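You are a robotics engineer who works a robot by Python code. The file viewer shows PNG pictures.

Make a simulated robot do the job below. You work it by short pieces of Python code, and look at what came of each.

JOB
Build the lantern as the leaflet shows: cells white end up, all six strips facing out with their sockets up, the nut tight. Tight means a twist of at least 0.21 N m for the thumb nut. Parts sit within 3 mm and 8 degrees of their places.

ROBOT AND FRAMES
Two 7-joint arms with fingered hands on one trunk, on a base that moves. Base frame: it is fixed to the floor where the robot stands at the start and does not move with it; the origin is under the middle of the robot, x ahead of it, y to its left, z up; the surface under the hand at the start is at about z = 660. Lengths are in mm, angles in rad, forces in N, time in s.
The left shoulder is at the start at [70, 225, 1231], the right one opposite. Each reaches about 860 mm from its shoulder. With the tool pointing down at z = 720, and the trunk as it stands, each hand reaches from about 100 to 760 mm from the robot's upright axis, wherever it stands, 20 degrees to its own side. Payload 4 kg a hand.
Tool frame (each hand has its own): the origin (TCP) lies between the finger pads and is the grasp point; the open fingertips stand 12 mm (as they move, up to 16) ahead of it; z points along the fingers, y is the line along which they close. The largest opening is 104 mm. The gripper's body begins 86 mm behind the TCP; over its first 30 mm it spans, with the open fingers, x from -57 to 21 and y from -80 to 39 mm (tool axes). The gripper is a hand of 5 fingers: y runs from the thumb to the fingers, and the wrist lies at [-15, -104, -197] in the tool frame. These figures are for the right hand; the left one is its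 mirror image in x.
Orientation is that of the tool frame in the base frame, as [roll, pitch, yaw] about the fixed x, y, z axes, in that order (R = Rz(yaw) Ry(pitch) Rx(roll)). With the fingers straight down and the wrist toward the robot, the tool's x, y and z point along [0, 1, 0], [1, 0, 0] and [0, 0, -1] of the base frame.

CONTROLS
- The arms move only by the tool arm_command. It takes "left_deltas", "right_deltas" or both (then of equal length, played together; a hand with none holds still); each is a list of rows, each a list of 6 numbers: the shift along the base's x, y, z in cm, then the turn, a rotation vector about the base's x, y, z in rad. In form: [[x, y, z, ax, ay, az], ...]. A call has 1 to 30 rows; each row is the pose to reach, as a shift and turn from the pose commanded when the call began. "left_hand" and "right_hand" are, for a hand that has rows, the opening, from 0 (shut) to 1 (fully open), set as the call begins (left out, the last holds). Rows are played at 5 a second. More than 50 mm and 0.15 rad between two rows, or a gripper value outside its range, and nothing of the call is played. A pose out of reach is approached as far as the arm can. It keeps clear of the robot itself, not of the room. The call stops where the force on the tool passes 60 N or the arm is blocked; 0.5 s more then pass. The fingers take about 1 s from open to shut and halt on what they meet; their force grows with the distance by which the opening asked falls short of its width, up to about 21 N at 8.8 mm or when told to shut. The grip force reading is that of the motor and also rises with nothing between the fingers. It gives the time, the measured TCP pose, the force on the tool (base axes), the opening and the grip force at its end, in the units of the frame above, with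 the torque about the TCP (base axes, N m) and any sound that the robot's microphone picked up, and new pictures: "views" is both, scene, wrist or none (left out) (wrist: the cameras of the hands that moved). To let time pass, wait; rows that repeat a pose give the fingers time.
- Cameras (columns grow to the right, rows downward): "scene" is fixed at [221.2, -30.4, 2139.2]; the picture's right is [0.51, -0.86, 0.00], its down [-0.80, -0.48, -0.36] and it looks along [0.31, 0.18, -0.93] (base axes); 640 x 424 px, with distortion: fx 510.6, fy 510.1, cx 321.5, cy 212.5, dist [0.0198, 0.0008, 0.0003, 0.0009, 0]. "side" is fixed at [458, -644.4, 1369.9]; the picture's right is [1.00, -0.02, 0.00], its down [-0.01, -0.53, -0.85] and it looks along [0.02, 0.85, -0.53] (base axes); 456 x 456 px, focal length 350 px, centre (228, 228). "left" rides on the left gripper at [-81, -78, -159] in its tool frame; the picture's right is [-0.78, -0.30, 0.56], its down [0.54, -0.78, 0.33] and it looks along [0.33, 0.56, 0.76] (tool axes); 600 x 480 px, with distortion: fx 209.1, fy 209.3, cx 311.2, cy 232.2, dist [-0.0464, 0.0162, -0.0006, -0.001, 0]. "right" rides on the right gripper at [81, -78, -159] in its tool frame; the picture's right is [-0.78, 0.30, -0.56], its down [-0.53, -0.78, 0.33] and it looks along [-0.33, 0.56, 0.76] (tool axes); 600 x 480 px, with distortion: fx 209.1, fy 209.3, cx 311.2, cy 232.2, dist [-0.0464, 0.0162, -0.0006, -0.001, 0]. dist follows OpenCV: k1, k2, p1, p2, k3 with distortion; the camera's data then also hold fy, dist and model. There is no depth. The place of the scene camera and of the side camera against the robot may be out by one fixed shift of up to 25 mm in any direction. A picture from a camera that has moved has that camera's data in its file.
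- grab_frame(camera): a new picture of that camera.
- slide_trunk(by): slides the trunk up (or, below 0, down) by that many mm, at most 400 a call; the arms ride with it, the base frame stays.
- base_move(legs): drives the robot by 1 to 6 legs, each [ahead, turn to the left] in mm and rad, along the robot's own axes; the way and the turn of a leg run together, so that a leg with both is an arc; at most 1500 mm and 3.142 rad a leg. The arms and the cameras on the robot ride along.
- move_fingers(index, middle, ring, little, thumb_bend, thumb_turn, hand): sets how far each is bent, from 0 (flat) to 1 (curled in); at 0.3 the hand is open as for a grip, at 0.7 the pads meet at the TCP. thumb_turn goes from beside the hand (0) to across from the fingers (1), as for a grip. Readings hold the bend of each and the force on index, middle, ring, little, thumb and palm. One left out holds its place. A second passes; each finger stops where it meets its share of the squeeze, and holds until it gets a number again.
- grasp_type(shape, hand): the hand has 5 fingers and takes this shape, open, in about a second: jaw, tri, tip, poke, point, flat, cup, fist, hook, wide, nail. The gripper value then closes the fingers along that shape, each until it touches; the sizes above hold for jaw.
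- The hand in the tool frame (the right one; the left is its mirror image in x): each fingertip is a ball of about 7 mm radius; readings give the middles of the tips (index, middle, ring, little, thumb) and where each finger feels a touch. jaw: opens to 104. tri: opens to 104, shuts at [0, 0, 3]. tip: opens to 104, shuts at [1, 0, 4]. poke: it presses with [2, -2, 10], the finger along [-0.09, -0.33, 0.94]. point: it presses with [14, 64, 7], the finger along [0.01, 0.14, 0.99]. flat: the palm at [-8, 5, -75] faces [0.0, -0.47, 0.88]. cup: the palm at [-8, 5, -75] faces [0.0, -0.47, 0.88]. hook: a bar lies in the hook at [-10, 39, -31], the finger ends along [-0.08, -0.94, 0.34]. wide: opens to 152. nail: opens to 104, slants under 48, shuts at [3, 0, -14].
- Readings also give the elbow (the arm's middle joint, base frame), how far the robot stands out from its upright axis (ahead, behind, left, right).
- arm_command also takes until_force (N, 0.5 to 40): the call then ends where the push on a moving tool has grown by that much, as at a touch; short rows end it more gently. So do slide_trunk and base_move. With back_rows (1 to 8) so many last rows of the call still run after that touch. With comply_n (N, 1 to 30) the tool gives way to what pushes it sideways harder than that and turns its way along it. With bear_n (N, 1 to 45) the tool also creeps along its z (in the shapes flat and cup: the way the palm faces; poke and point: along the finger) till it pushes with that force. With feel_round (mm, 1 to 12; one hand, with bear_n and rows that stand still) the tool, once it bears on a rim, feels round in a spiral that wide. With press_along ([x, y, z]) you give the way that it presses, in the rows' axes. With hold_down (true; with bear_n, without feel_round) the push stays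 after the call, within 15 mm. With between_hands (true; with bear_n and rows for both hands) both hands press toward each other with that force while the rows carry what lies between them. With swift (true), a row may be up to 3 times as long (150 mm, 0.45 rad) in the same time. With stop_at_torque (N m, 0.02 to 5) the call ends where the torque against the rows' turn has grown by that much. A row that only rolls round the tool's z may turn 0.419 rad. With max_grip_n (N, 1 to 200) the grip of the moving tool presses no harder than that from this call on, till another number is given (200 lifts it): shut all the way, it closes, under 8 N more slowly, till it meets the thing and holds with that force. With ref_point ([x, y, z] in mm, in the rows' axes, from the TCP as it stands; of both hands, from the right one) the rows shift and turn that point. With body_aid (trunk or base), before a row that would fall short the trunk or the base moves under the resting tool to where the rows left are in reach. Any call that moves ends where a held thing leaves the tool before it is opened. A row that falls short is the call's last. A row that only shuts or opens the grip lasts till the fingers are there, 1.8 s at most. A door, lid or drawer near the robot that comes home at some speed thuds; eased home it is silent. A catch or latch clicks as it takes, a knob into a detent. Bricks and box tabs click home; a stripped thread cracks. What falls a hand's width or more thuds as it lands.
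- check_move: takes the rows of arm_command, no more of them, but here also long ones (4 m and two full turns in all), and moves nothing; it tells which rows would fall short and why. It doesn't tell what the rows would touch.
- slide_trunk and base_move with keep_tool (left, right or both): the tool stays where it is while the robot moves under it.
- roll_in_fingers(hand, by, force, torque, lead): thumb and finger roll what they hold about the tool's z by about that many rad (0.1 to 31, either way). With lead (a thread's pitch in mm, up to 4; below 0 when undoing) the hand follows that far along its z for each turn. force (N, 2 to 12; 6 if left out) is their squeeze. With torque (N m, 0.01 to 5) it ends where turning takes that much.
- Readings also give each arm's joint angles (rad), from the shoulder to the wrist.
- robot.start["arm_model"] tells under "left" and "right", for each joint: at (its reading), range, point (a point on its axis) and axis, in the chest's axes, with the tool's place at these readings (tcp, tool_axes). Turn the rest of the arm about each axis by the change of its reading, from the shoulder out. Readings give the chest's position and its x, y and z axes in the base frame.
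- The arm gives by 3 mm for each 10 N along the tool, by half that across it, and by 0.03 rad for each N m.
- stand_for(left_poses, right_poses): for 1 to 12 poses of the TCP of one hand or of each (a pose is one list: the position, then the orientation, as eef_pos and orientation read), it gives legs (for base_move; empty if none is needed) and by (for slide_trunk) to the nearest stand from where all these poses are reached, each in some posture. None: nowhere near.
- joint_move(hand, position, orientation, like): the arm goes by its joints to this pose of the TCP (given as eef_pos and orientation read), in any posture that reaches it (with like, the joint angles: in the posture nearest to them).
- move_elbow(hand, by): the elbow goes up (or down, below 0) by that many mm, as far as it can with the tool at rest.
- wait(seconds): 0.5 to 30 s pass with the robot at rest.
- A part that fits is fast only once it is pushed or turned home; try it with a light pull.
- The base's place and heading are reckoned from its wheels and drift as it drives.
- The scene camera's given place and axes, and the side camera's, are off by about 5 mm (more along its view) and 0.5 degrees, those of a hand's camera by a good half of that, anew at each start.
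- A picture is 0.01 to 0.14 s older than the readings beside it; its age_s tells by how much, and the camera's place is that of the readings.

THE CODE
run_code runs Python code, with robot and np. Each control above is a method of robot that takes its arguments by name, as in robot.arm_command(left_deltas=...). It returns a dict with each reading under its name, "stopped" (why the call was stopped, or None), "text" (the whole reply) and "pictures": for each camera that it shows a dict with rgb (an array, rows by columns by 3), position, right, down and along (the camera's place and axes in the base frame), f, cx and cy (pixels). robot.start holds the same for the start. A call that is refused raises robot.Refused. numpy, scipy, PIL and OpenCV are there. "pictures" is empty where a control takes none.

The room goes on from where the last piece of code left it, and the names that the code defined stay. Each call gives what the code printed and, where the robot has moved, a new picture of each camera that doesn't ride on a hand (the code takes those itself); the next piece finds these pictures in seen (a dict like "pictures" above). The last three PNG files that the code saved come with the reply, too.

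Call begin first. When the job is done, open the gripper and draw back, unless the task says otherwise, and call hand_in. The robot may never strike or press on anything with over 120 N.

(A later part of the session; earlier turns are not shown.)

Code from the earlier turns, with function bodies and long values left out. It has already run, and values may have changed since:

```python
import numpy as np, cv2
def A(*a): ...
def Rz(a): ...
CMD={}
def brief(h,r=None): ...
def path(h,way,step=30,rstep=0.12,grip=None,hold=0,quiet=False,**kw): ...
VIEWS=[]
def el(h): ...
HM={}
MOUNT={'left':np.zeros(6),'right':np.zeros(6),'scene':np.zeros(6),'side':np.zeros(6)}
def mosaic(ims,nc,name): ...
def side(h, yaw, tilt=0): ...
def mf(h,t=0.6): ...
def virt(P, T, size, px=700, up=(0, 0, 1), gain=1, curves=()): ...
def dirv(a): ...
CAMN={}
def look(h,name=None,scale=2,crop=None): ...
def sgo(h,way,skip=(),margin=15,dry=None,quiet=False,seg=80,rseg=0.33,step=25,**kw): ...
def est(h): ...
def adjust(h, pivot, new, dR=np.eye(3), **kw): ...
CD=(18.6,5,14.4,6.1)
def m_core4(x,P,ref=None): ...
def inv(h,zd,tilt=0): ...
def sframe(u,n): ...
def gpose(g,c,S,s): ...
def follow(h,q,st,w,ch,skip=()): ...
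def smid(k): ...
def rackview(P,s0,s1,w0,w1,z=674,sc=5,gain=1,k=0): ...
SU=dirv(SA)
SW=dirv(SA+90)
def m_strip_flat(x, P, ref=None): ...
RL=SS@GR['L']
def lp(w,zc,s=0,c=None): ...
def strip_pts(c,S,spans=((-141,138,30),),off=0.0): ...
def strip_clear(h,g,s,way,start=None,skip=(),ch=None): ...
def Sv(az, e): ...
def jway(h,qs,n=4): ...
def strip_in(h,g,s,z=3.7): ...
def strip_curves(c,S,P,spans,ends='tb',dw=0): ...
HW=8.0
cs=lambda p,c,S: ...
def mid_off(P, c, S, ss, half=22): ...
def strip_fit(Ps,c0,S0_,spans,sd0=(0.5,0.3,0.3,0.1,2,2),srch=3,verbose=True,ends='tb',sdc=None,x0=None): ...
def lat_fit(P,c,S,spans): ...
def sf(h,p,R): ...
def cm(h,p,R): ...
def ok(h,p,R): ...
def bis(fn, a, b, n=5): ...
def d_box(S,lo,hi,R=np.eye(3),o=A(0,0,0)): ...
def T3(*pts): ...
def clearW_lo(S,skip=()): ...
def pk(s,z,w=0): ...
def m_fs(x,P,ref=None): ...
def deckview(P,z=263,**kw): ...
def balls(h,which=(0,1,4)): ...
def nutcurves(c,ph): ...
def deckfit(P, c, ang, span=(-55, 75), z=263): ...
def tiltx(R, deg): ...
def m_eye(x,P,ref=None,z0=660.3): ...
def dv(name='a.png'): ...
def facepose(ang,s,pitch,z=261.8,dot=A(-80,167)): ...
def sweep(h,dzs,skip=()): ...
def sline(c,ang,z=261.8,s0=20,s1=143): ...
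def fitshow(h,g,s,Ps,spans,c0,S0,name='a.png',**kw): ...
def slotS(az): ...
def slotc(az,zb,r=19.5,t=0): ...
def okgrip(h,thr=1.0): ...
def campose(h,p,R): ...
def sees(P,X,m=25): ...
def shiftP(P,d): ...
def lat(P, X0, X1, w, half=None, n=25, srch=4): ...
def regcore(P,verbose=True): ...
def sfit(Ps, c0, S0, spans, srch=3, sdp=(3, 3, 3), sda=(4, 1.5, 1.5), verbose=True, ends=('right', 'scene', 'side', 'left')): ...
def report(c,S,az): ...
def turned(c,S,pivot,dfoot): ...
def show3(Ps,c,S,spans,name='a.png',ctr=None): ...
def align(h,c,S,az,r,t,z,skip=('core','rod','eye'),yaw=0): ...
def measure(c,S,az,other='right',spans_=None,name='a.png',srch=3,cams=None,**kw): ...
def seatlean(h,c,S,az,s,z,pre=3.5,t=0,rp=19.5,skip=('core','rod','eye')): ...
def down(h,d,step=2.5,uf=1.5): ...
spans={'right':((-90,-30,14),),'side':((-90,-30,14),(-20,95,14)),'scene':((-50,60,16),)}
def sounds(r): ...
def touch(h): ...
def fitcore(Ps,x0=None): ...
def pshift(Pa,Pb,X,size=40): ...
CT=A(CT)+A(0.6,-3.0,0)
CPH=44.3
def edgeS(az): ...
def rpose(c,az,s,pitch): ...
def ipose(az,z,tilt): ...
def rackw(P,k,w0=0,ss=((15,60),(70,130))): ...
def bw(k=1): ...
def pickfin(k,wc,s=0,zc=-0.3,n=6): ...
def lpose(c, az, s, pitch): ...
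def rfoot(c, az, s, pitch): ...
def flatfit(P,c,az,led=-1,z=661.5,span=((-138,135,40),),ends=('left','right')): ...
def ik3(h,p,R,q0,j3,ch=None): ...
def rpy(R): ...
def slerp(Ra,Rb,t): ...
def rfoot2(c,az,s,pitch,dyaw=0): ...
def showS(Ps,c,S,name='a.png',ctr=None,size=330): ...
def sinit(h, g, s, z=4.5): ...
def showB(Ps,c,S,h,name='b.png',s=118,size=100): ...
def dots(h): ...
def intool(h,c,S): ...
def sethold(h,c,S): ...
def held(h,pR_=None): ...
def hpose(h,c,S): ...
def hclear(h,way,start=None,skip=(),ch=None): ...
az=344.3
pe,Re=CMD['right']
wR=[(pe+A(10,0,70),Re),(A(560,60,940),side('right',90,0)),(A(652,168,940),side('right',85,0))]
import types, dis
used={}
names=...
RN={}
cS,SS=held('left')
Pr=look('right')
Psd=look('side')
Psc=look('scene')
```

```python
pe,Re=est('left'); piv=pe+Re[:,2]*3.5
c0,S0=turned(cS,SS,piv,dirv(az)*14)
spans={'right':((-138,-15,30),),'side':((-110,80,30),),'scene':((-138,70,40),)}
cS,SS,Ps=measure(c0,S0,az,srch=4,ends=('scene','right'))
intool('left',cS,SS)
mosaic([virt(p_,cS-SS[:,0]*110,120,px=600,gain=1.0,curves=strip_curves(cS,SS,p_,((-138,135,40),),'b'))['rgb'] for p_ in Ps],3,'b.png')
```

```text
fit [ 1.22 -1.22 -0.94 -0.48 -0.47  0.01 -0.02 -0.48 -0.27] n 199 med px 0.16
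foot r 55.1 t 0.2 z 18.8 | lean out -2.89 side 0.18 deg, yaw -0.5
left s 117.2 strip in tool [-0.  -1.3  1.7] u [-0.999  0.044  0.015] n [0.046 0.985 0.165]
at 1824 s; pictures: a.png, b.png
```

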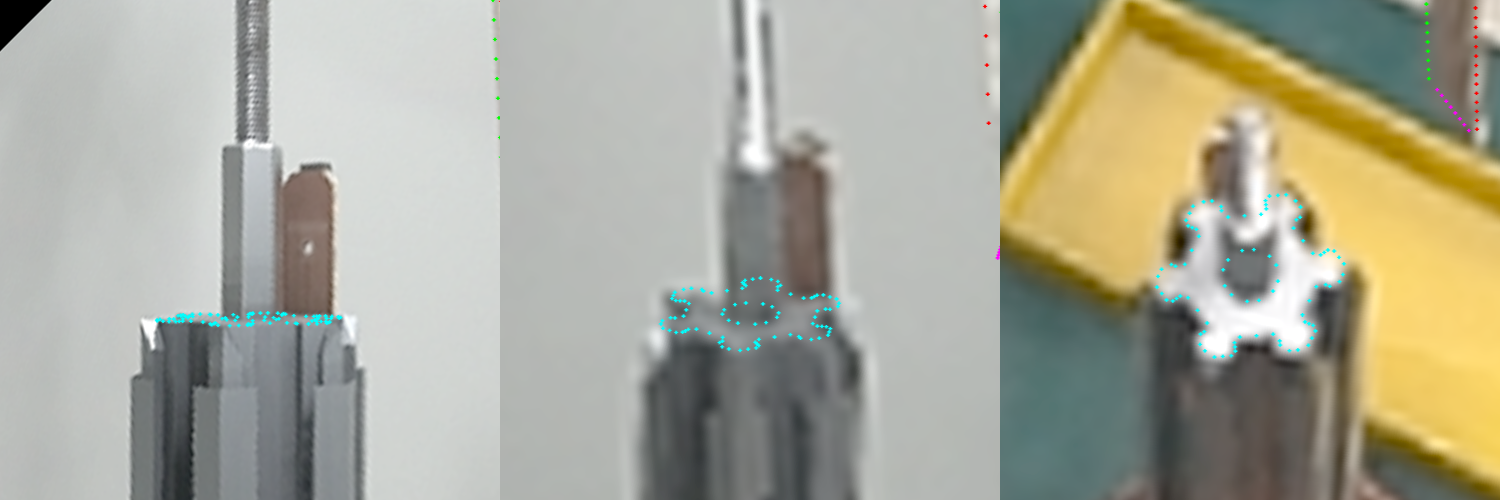

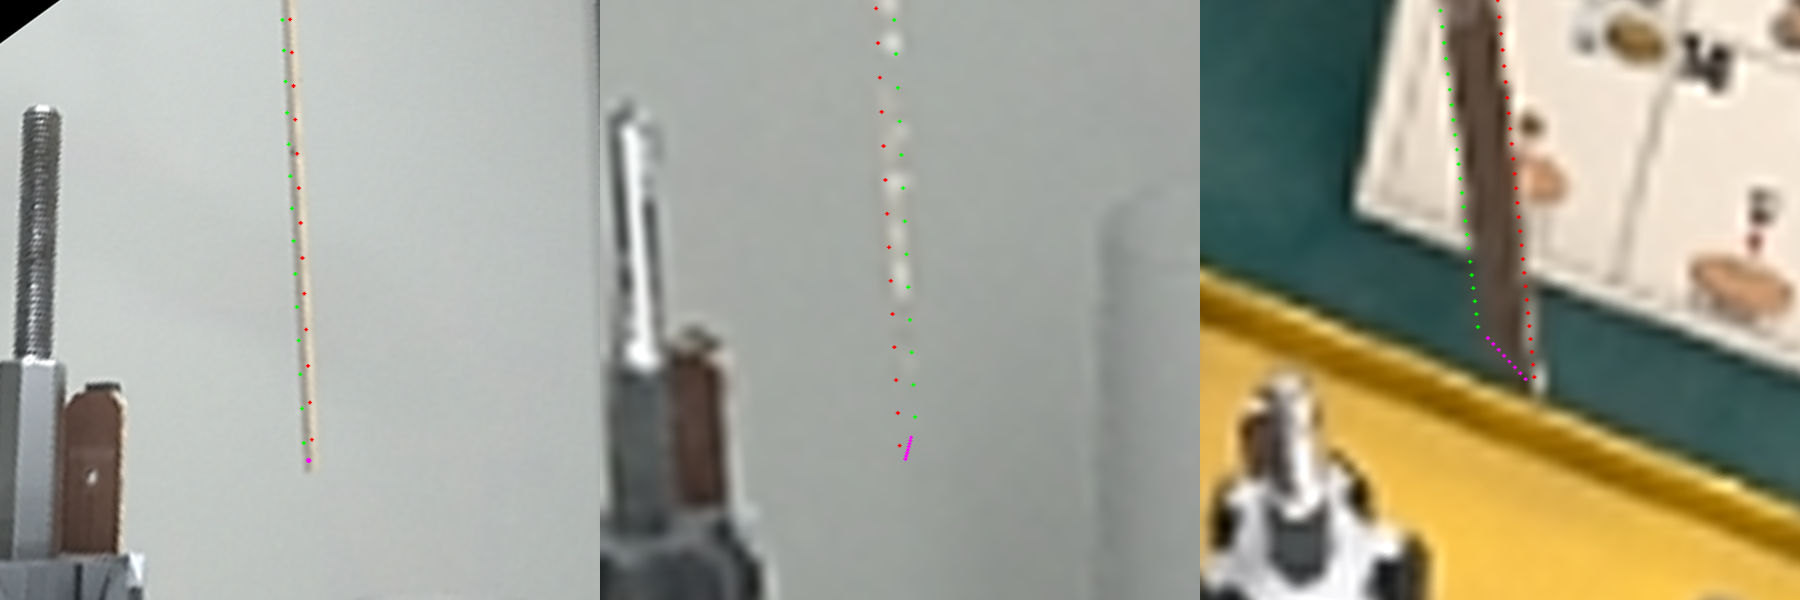

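```python
cS=cS+A(0,0,-1.2)
c0,S0=align('left',cS,SS,az,30,0,8,skip=('core','rod','eye','tops'))
spans={'right':((-138,-15,30),),'side':((-90,80,30),),'scene':((-138,70,40),)}
cS,SS,Ps=measure(c0,S0,az,srch=3,ends=('scene',))
intool('left',cS,SS); print(touch('left')[0])
```

```text
fit [-6.09  0.78 -0.53 -0.06 -0.2  -0.13  0.02 -0.19 -0.05] n 165 med px 0.22
foot r 29.5 t -0.8 z 1.9 | lean out 0.20 side 0.13 deg, yaw -0.1
left s 123.9 strip in tool [-0.  -0.5  1.6] u [-0.999  0.044  0.014] n [0.046 0.985 0.168]
[3.3, 3.5, 0.0, 0.1, 6.7, 0.1]
at 1825 s; pictures: scene, side, a.png
```

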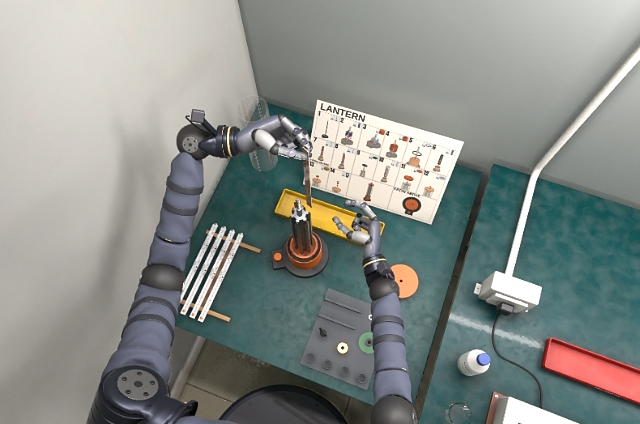

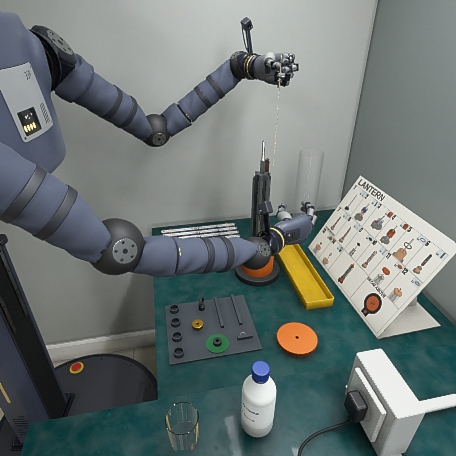

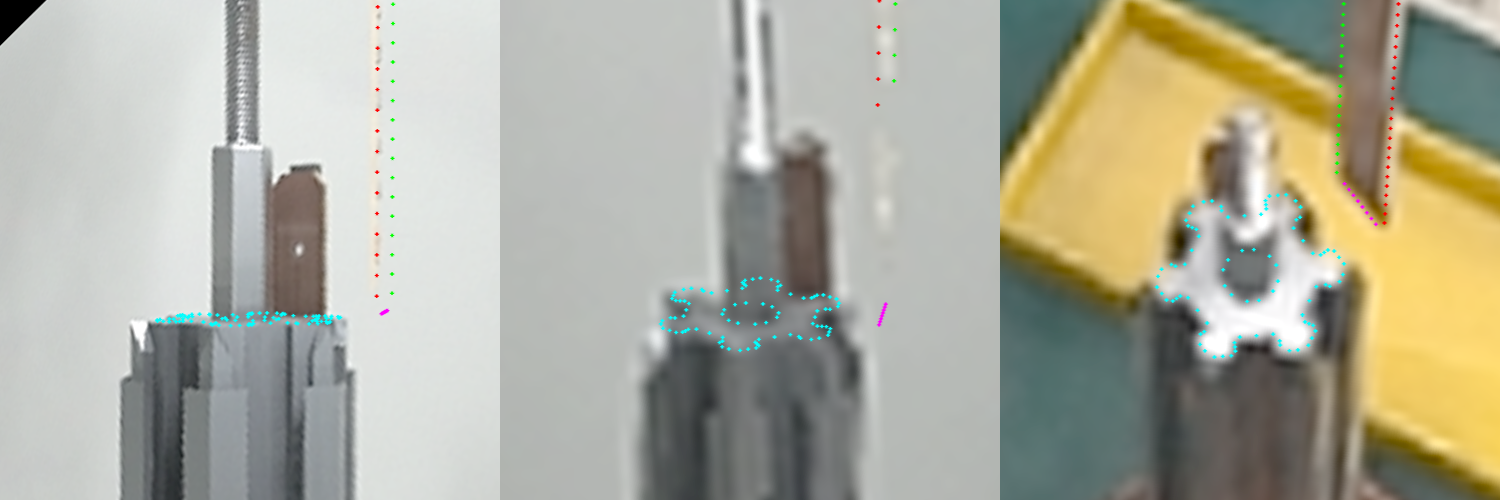

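```python
def regsil(P,verbose=True):
    if P['h']=='scene': return P
    a_=np.degrees(np.arctan2(*(P['position']-A(CT))[1::-1])); hw=max(26.8*abs(np.sin(np.radians(CPH+30+60*k-a_))) for k in range(6))
    o,w,e,g=lat(P,A(CT)+A(0,0,-42),A(CT)+A(0,0,-18),hw,srch=3.5)
    if verbose: print(P['h'],'core silhouette off %.2f hw %.1f (%.1f) g %.0f'%(o,w,hw,g))
    return shiftP(P,e*o)
def measure2(c,S,az,cams=('right','side','scene'),name='a.png',srch=3,sda=(2,1,1),**kw):
    Ps=[regsil(look(k)) for k in cams]
    c,S=sfit(Ps,c,S,spans,srch=srch,sdp=(0.05,2.5,2.5),sda=sda,ends=(),**kw); report(c,S,az); show3(Ps,c,S,spans,name); return c,S,Ps
cS,SS,Ps=measure2(c0,S0,az)
intool('left',cS,SS)
mosaic([virt(p_,A(CT)+dirv(az)*20+A(0,0,5),70,px=600,gain=0.8,curves=[np.vstack(m_core4(np.r_[CT,CPH],p_))[::2]])['rgb'] for p_ in (Ps[0],Ps[2])],2,'b.png')
```

```text
right core silhouette off -1.66 hw 25.8 (25.7) g 163
side core silhouette off -0.62 hw 24.6 (24.9) g 117
fit [ 0.    0.06 -0.13  6.22 -0.22 -0.07 -0.    0.04 -0.82] n 180 med px 0.25
foot r 29.9 t -0.1 z 8.0 | lean out 0.22 side 0.08 deg, yaw 6.2
left s 117.8 strip in tool [0.  0.  1.2] u [-0.999  0.044  0.015] n [0.045 0.997 0.059]
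at 1825 s; pictures: a.png, b.png
```

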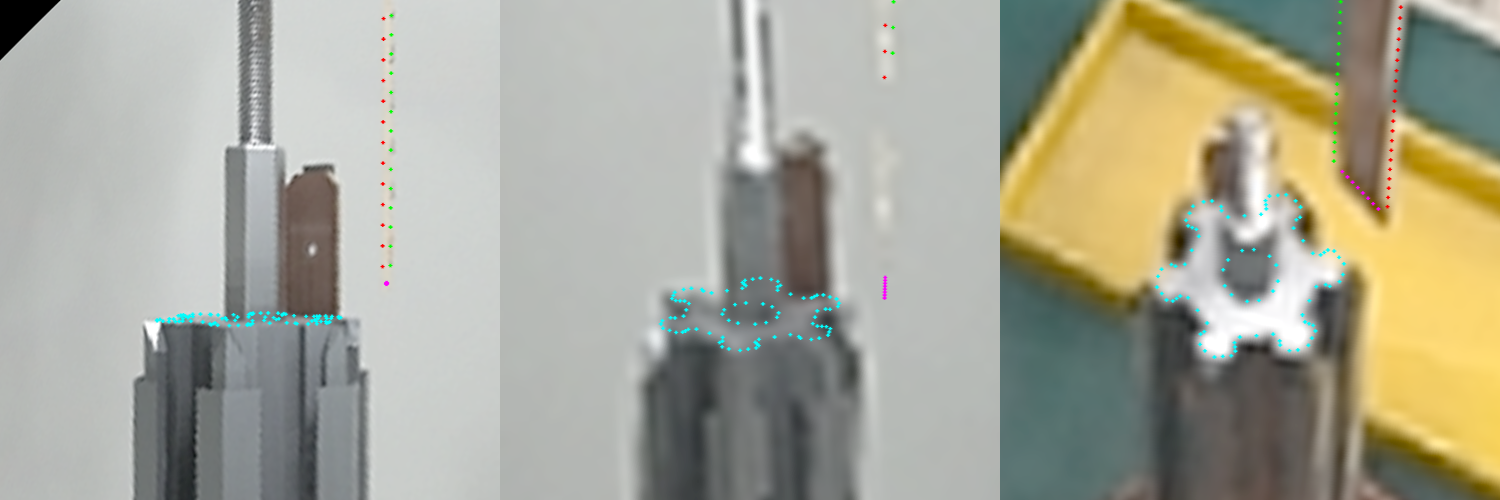

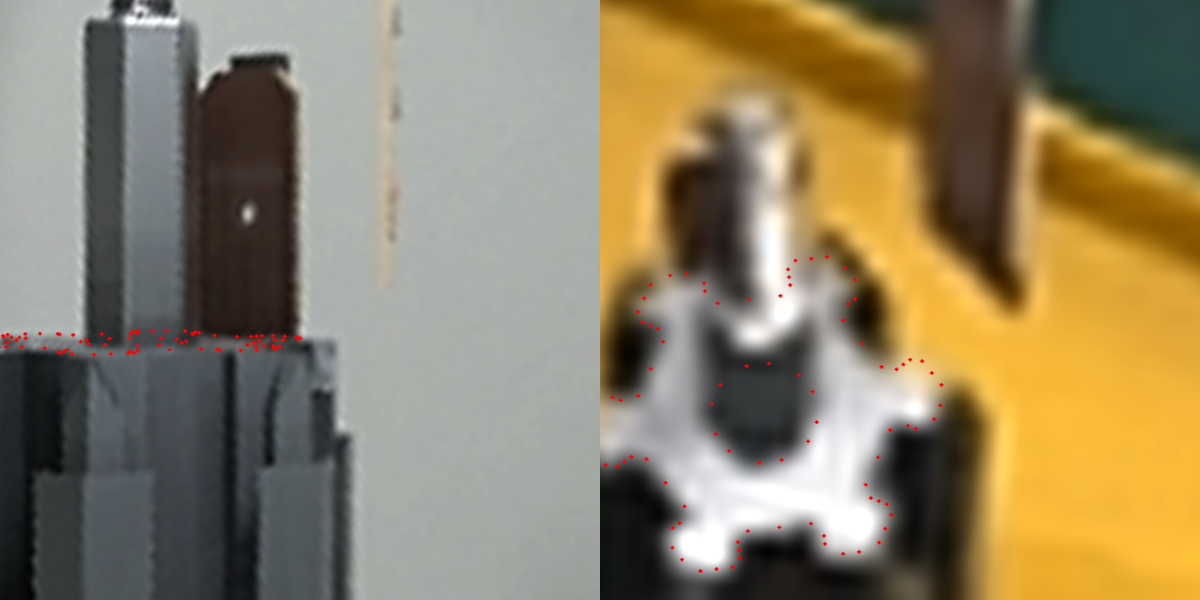

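```python
f=A(CT)+dirv(az)*29.9+dirv(az+90)*-1.5+A(0,0,7.3)
SS=Rz(-4.7)@SS; cS=f+SS[:,0]*141.7
c0,S0=align('left',cS,SS,az,28,0,-6.5,skip=('core','rod','eye','tops'))
spans={'right':((-125,-15,30),),'side':((-90,80,30),),'scene':((-130,70,40),)}
cS,SS,Ps=measure2(c0,S0,az,sda=(0.3,1,1))
def closeup(Ps,c,S,name='b.png',size=70):
    mosaic([virt(p_,A(CT)+dirv(az)*15+A(0,0,0),size,px=600,gain=1.1,curves=[np.vstack(m_core4(np.r_[CT,CPH],p_))[::2]]+strip_curves(c,S,p_,((-141,-90,12),),'b'))['rgb'] for p_ in (Ps[0],Ps[2])],2,name)
closeup(Ps,cS,SS)
```

```text
right core silhouette off -1.66 hw 25.8 (25.7) g 179
side core silhouette off -0.60 hw 24.6 (24.9) g 118
fit [-0.   -1.97  0.2   6.84  0.39  0.53 -1.62 -0.25 -0.91] n 188 med px 0.25
foot r 28.2 t 2.0 z -6.5 | lean out -0.36 side -0.55 deg, yaw 6.8
at 1827 s; pictures: scene, side, a.png, b.png
```

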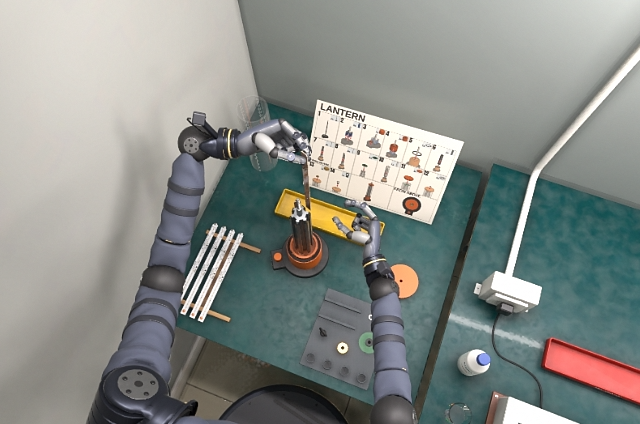

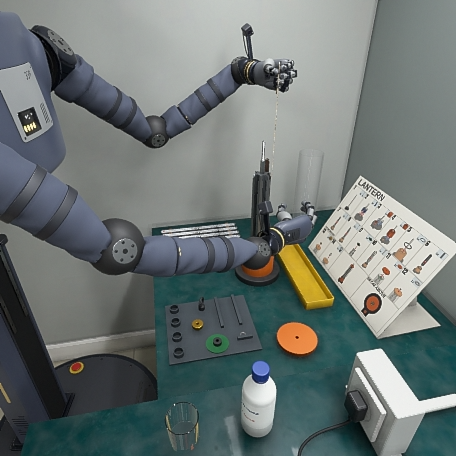

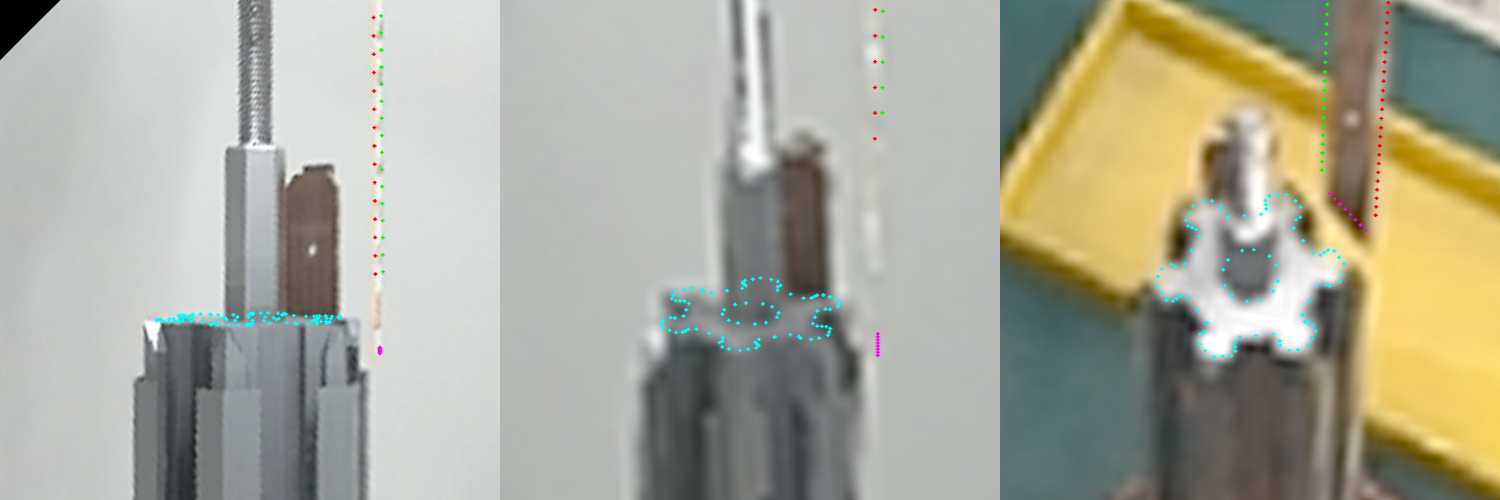

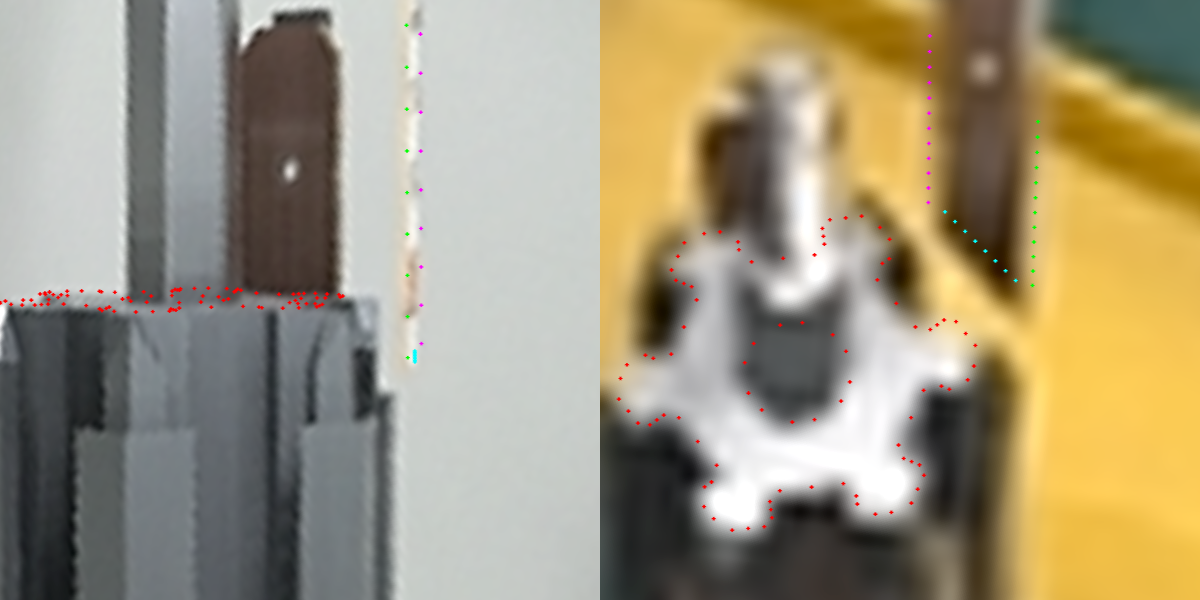

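```python
SKP=('core','rod','eye','tops')
c1,S1=seatlean('left',c0+dirv(az+90)*-0.2+dirv(az)*0.2,Rz(1)@S0,az,118,-6.5,skip=SKP)
print(mf('left'),touch('left')[0])
Ps=[regsil(look(k),False) for k in ('right','side','scene')]; closeup(Ps,c1,S1,'a.png')
dz,r=down('left',12,step=1.5)
Ps=[regsil(look(k),False) for k in ('right','side','scene')]; closeup(Ps,c1+A(0,0,dz),S1,'b.png')
```

```text
[ 0.07  0.09 -0.05] [3.1, 3.4, 0.0, 0.1, 6.7, 0.0]
down -4.5 F [0.18 0.12 1.15] [3.2, 3.5, 0.1, 0.1, 6.6, 0.1] stopped in row 6 (left hand): the force on the tool changed by as much as was asked; the commanded pose now lies on the row's line, as far along as the tool got
at 1831 s; pictures: scene, side, a.png, b.png
```

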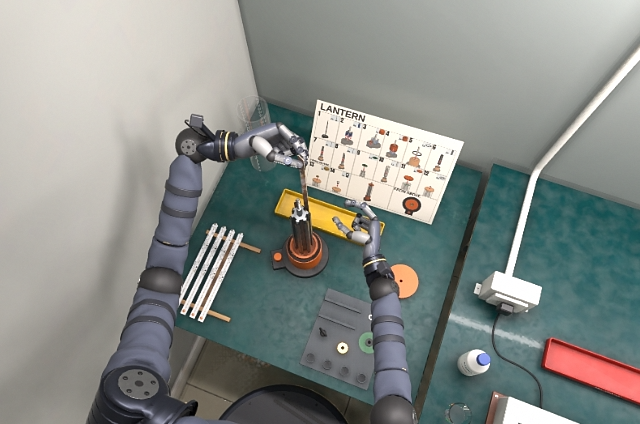

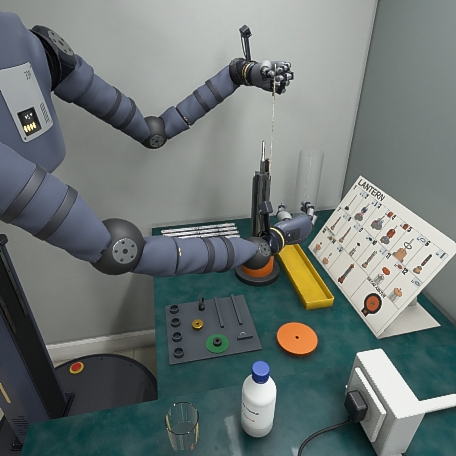

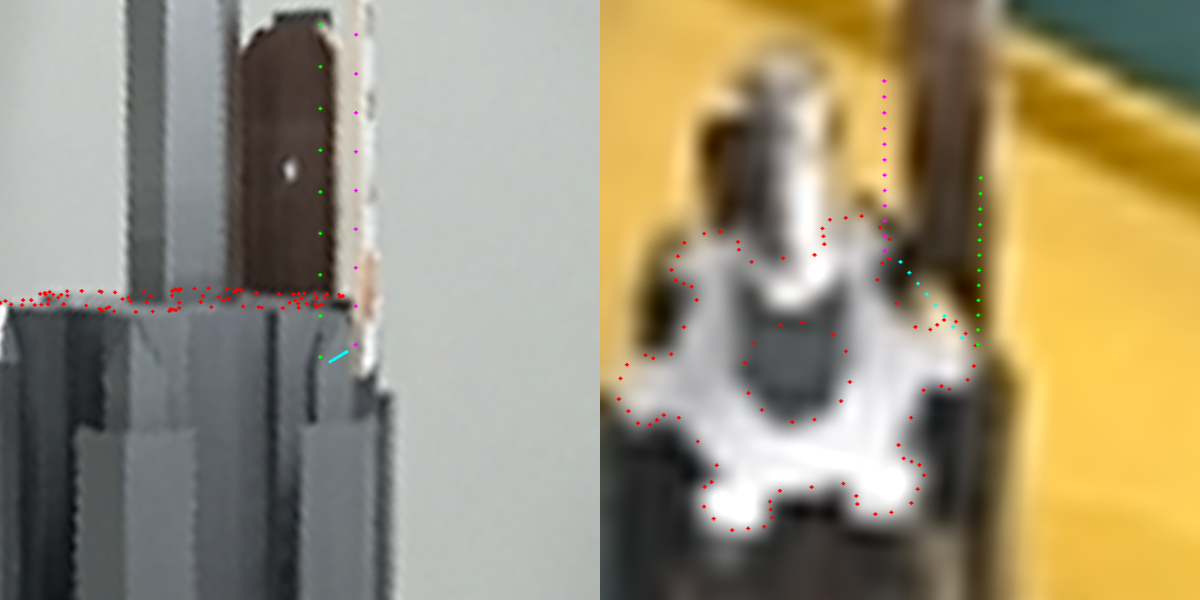

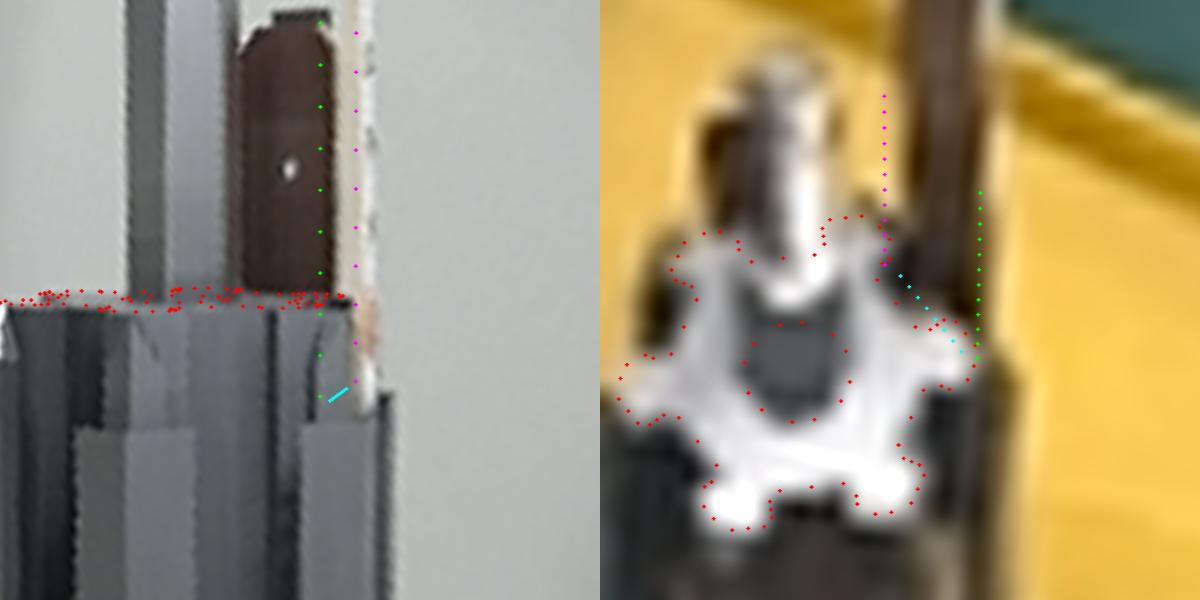

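```python
pe,Re=CMD['left']
path('left',[(pe+A(0,0,9),Re)],step=2,hold=2,quiet=True)
Ps=[regsil(look(k),False) for k in ('right','side','scene')]; closeup(Ps,c1+A(0,0,dz+9),S1,'a.png')
pe,Re=CMD['left']; p_a=est('left')[0]
path('left',[(pe+dirv(az+90)*1.3,Re)],step=0.7,hold=3,quiet=True); print((est('left')[0]-p_a)@dirv(az+90))
Ps=[regsil(look(k),False) for k in ('right','side','scene')]; closeup(Ps,c1+A(0,0,dz+9),S1,'b.png')
```

```text
1.5801535642391027
at 1833 s; pictures: scene, side, a.png, b.png
```

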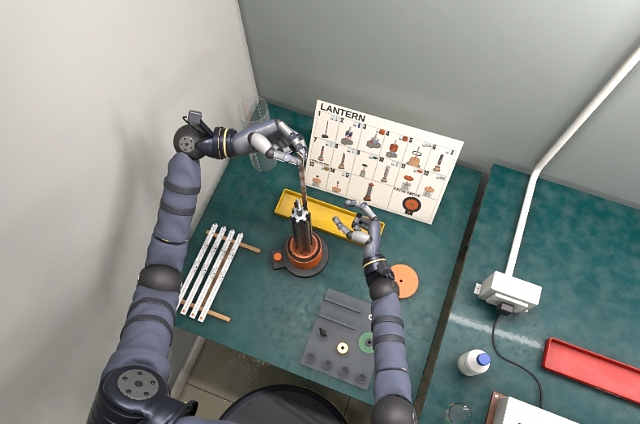

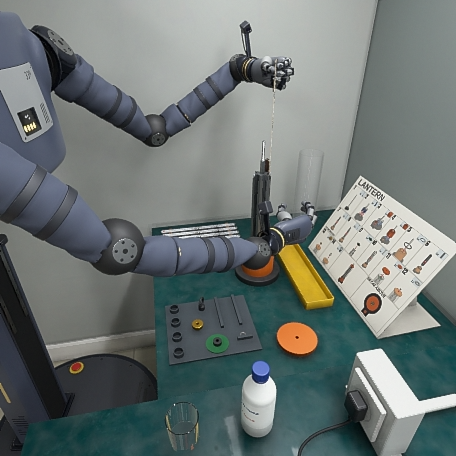

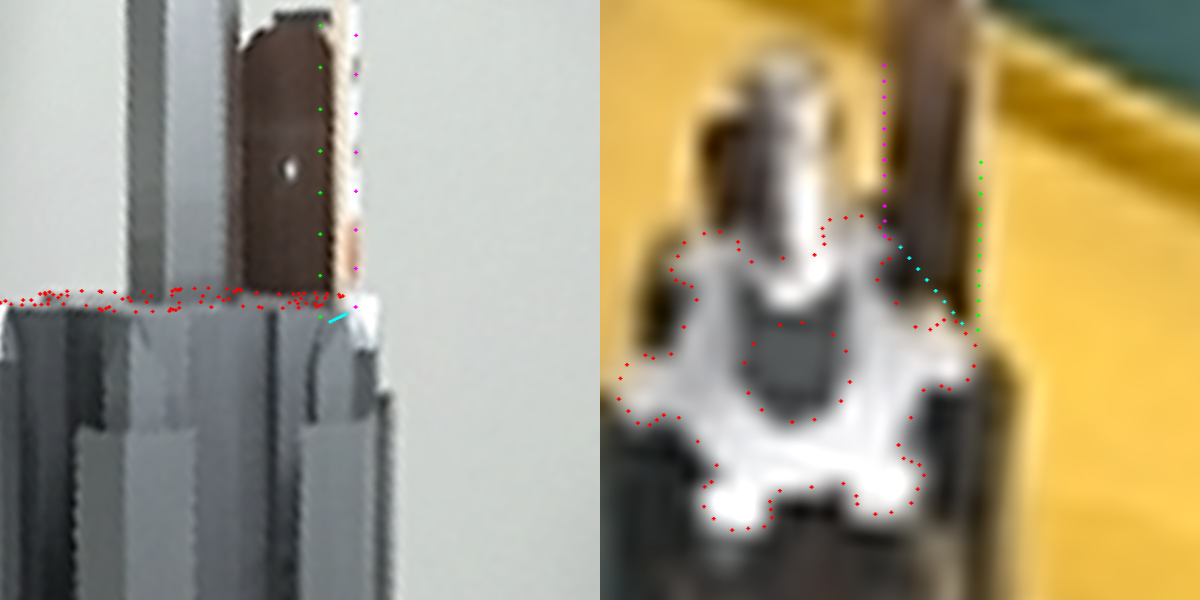

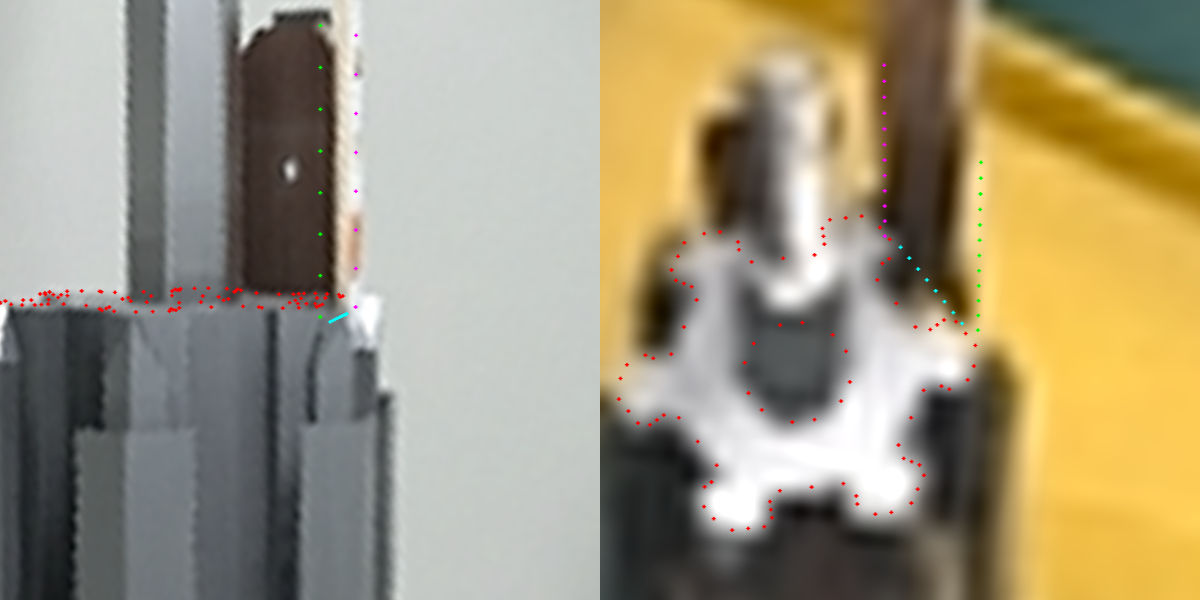

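```python
dz2,r=down('left',22,step=1.5)
Ps=[regsil(look(k),False) for k in ('right','side','scene')]; closeup(Ps,c1+A(0,0,dz+9+dz2),S1,'a.png')
```

```text
down -21.8 F [ 0.1  -0.28 -0.42] [3.3, 3.3, 0.1, 0.1, 6.7, 0.0] None
at 1838 s; pictures: scene, side, a.png
```

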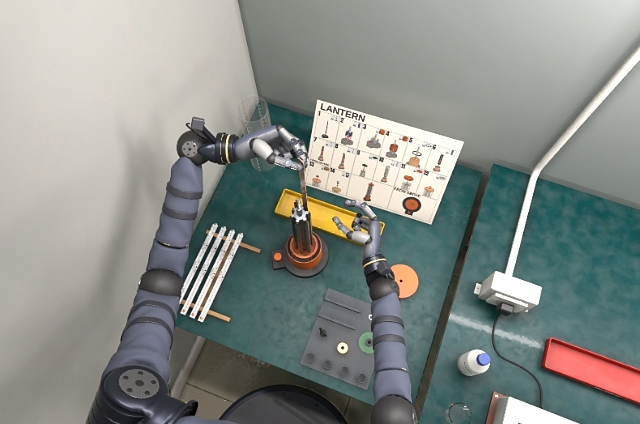

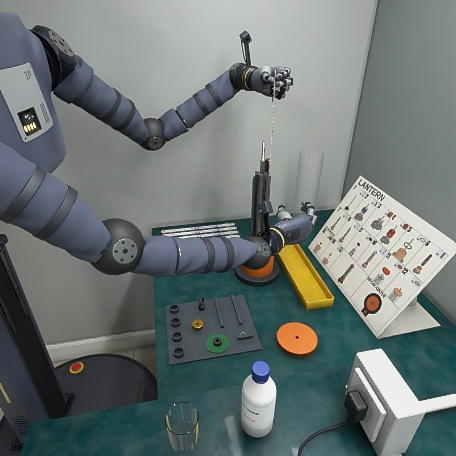

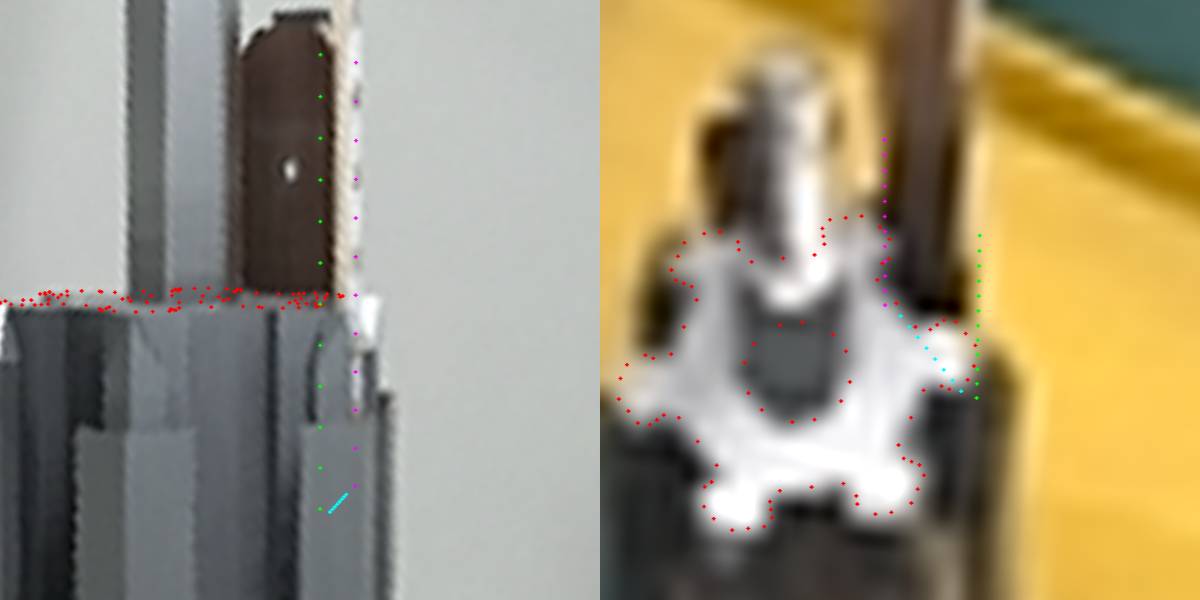

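```python
def rtz(X,az): d=A(X)-A(CT[0],CT[1],0); return (round(float(d@dirv(az)),1),round(float(d@dirv(az+90)),1),round(float(d[2]),1))
def digits(h,az):
    pe,Re=est(h); print('digits r,t,z',[rtz(b,az) for b in balls(h)],'tool z az rel %.1f'%((np.degrees(np.arctan2(Re[1,2],Re[0,2]))-az+180)%360-180),'x',Re[:,0].round(3))
digits('left',az)
while balls('left')[2][2]>1110:
    d=min(60,balls('left')[2][2]-1108)
    dz,r=down('left',d,step=2.5)
    if r['stopped']: break
digits('left',az)
Ps=[regsil(look(k),False) for k in ('right','side','scene')]
mosaic([virt(p_,A(CT)+dirv(az)*15+A(0,0,70),160,px=600,gain=1.1,curves=dots('left'))['rgb'] for p_ in Ps],3,'a.png')
```

```text
digits r,t,z [(24.4, 0.4, 1248.4), (24.0, 0.1, 1231.2), (12.6, -0.5, 1240.5)] tool z az rel -82.9 x [ 0.033 -0.014 -0.999]
down -60.3 F [-0.14 -0.41  0.02] [3.3, 3.1, 0.1, 0.0, 6.5, 0.0] None
down -59.1 F [-0.15 -0.44  0.05] [3.5, 3.3, 0.0, 0.0, 6.6, 0.1] None
down -13.7 F [ 0.27 -0.28  0.11] [3.4, 3.4, 0.0, 0.1, 6.5, 0.0] None
digits r,t,z [(26.3, 1.5, 1115.5), (24.7, 0.6, 1098.0), (13.3, -0.1, 1107.3)] tool z az rel -82.9 x [ 0.033 -0.013 -0.999]
at 1853 s; pictures: scene, side, a.png
```

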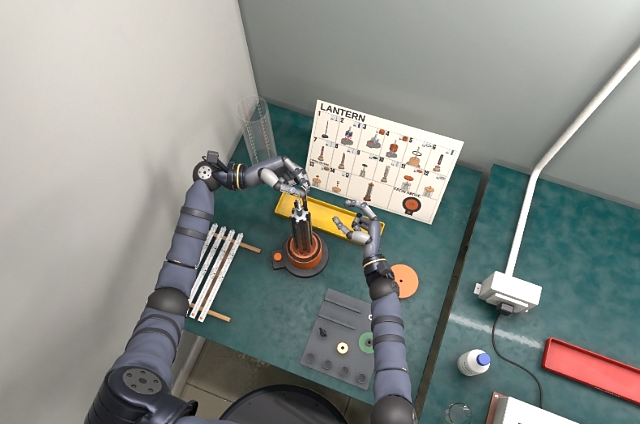

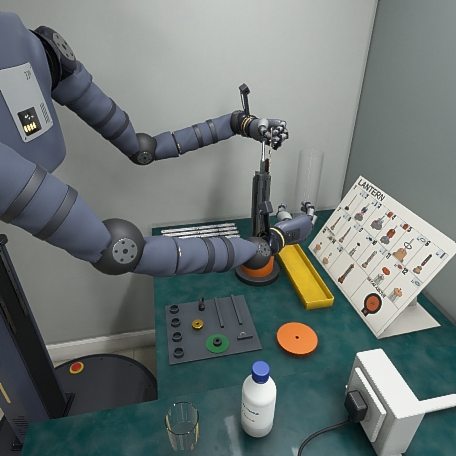

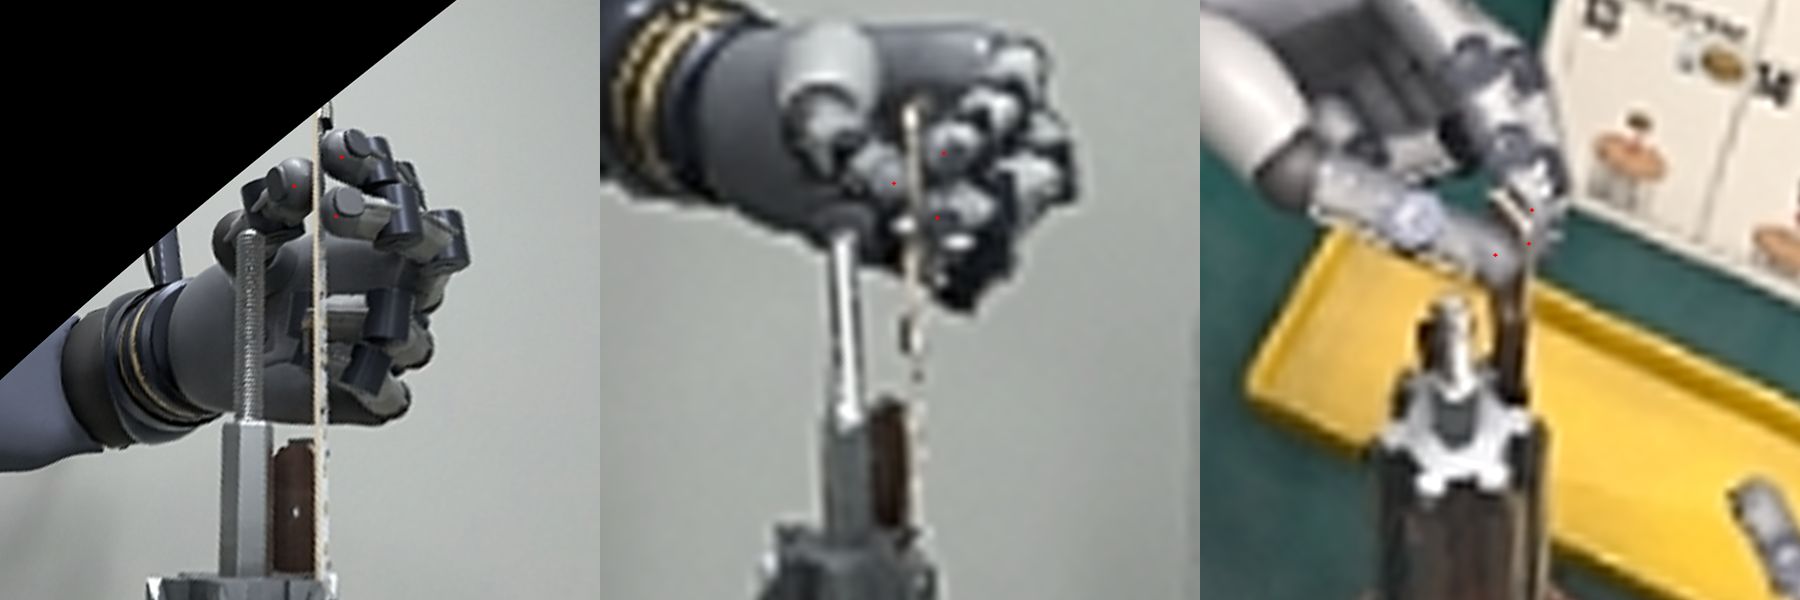

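```python
pe,Re=est('left'); piv=pe+Re[:,2]*3.5
adjust('left',piv,piv,Rz(-11),skip=SKP)
print(mf('left'),touch('left')[0]); digits('left',az)
dz,r=down('left',25,step=2,uf=1.2)
digits('left',az)
Ps=[regsil(look(k),False) for k in ('right','side','scene')]
mosaic([virt(p_,A(CT)+dirv(az)*15+A(0,0,60),140,px=600,gain=1.1,curves=dots('left'))['rgb'] for p_ in Ps],3,'a.png')
```

```text
[ 1.11 -0.09 -0.09] [3.3, 3.6, 0.0, 0.0, 6.4, 0.1]
digits r,t,z [(23.9, -0.1, 1115.6), (23.7, -0.5, 1098.5), (12.4, 1.1, 1107.8)] tool z az rel -93.8 x [ 0.027 -0.023 -0.999]
down -24.4 F [ 0.07 -0.26  0.59] [1.7, 2.3, 0.0, 0.0, 4.1, 0.0] None
digits r,t,z [(23.2, 1.6, 1091.5), (23.1, 0.2, 1074.2), (16.5, 3.0, 1083.3)] tool z az rel -93.7 x [ 0.027 -0.024 -0.999]
at 1859 s; pictures: scene, side, a.png
```

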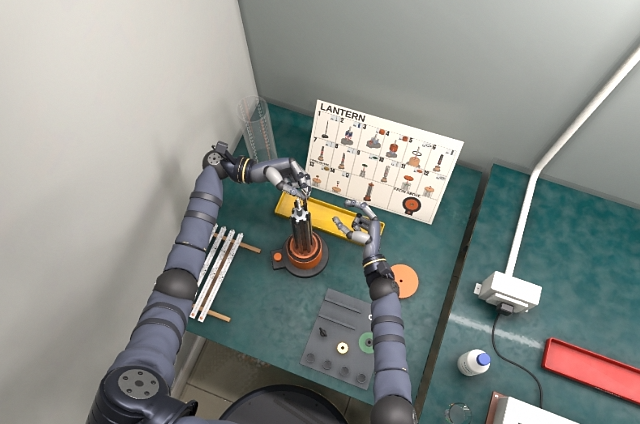

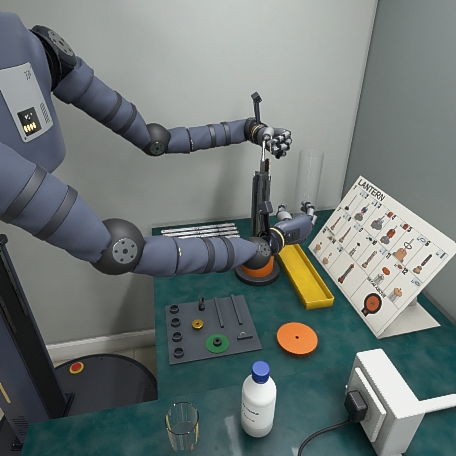

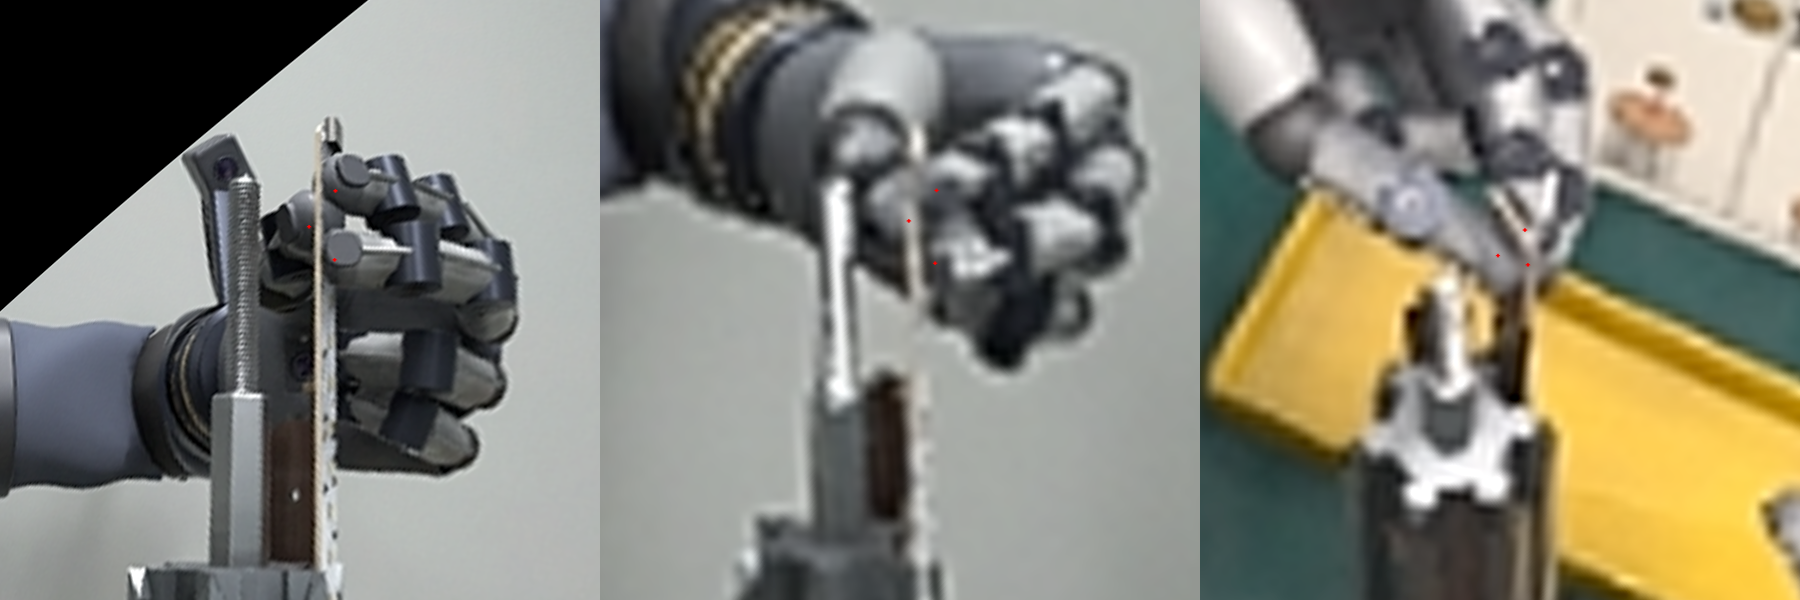

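```python
print(touch('left'))
dz,r=down('left',balls('left')[2][2]-1053.5,step=2,uf=1.2)
digits('left',az); print(touch('left'),sounds(r))
Ps=[regsil(look(k),False) for k in ('right','side','scene')]
mosaic([virt(p_,A(CT)+dirv(az)*15+A(0,0,50),120,px=600,gain=1.1,curves=dots('left'))['rgb'] for p_ in Ps],3,'a.png')
```

```text
[[1.7, 2.3, 0.0, 0.0, 4.1, 0.0], [[-8.1, 3.1, 2.9], [9.2, 2.5, 4.1], [25.2, -5.2, -64.9], [36.1, -6.0, -69.9], [-0.2, -3.9, 1.8]], [[-8.3, 0.9, 2.1], [7.0, 0.3, 8.0], None, None, [-0.2, -1.0, 2.5]]]
down -9.8 F [ 0.11 -0.18 -1.25] [1.8, 2.5, 0.0, 0.0, 4.2, 0.0] stopped in row 6 (left hand): the force on the tool changed by as much as was asked; the commanded pose now lies on the row's line, as far along as the tool got
digits r,t,z [(22.4, 1.0, 1081.8), (22.3, -0.4, 1064.5), (15.7, 2.4, 1073.7)] tool z az rel -93.8 x [ 0.026 -0.024 -0.999]
[[1.8, 2.5, 0.0, 0.0, 4.2, 0.0], [[-8.1, 3.1, 2.9], [9.2, 2.5, 4.1], [25.2, -5.2, -64.9], [36.1, -6.0, -69.9], [-0.2, -3.9, 1.8]], [[-9.1, 1.2, 2.7], [7.1, 1.4, 7.8], None, None, [-0.2, -1.9, 2.8]]] []
at 1861 s; pictures: scene, side, a.png
```

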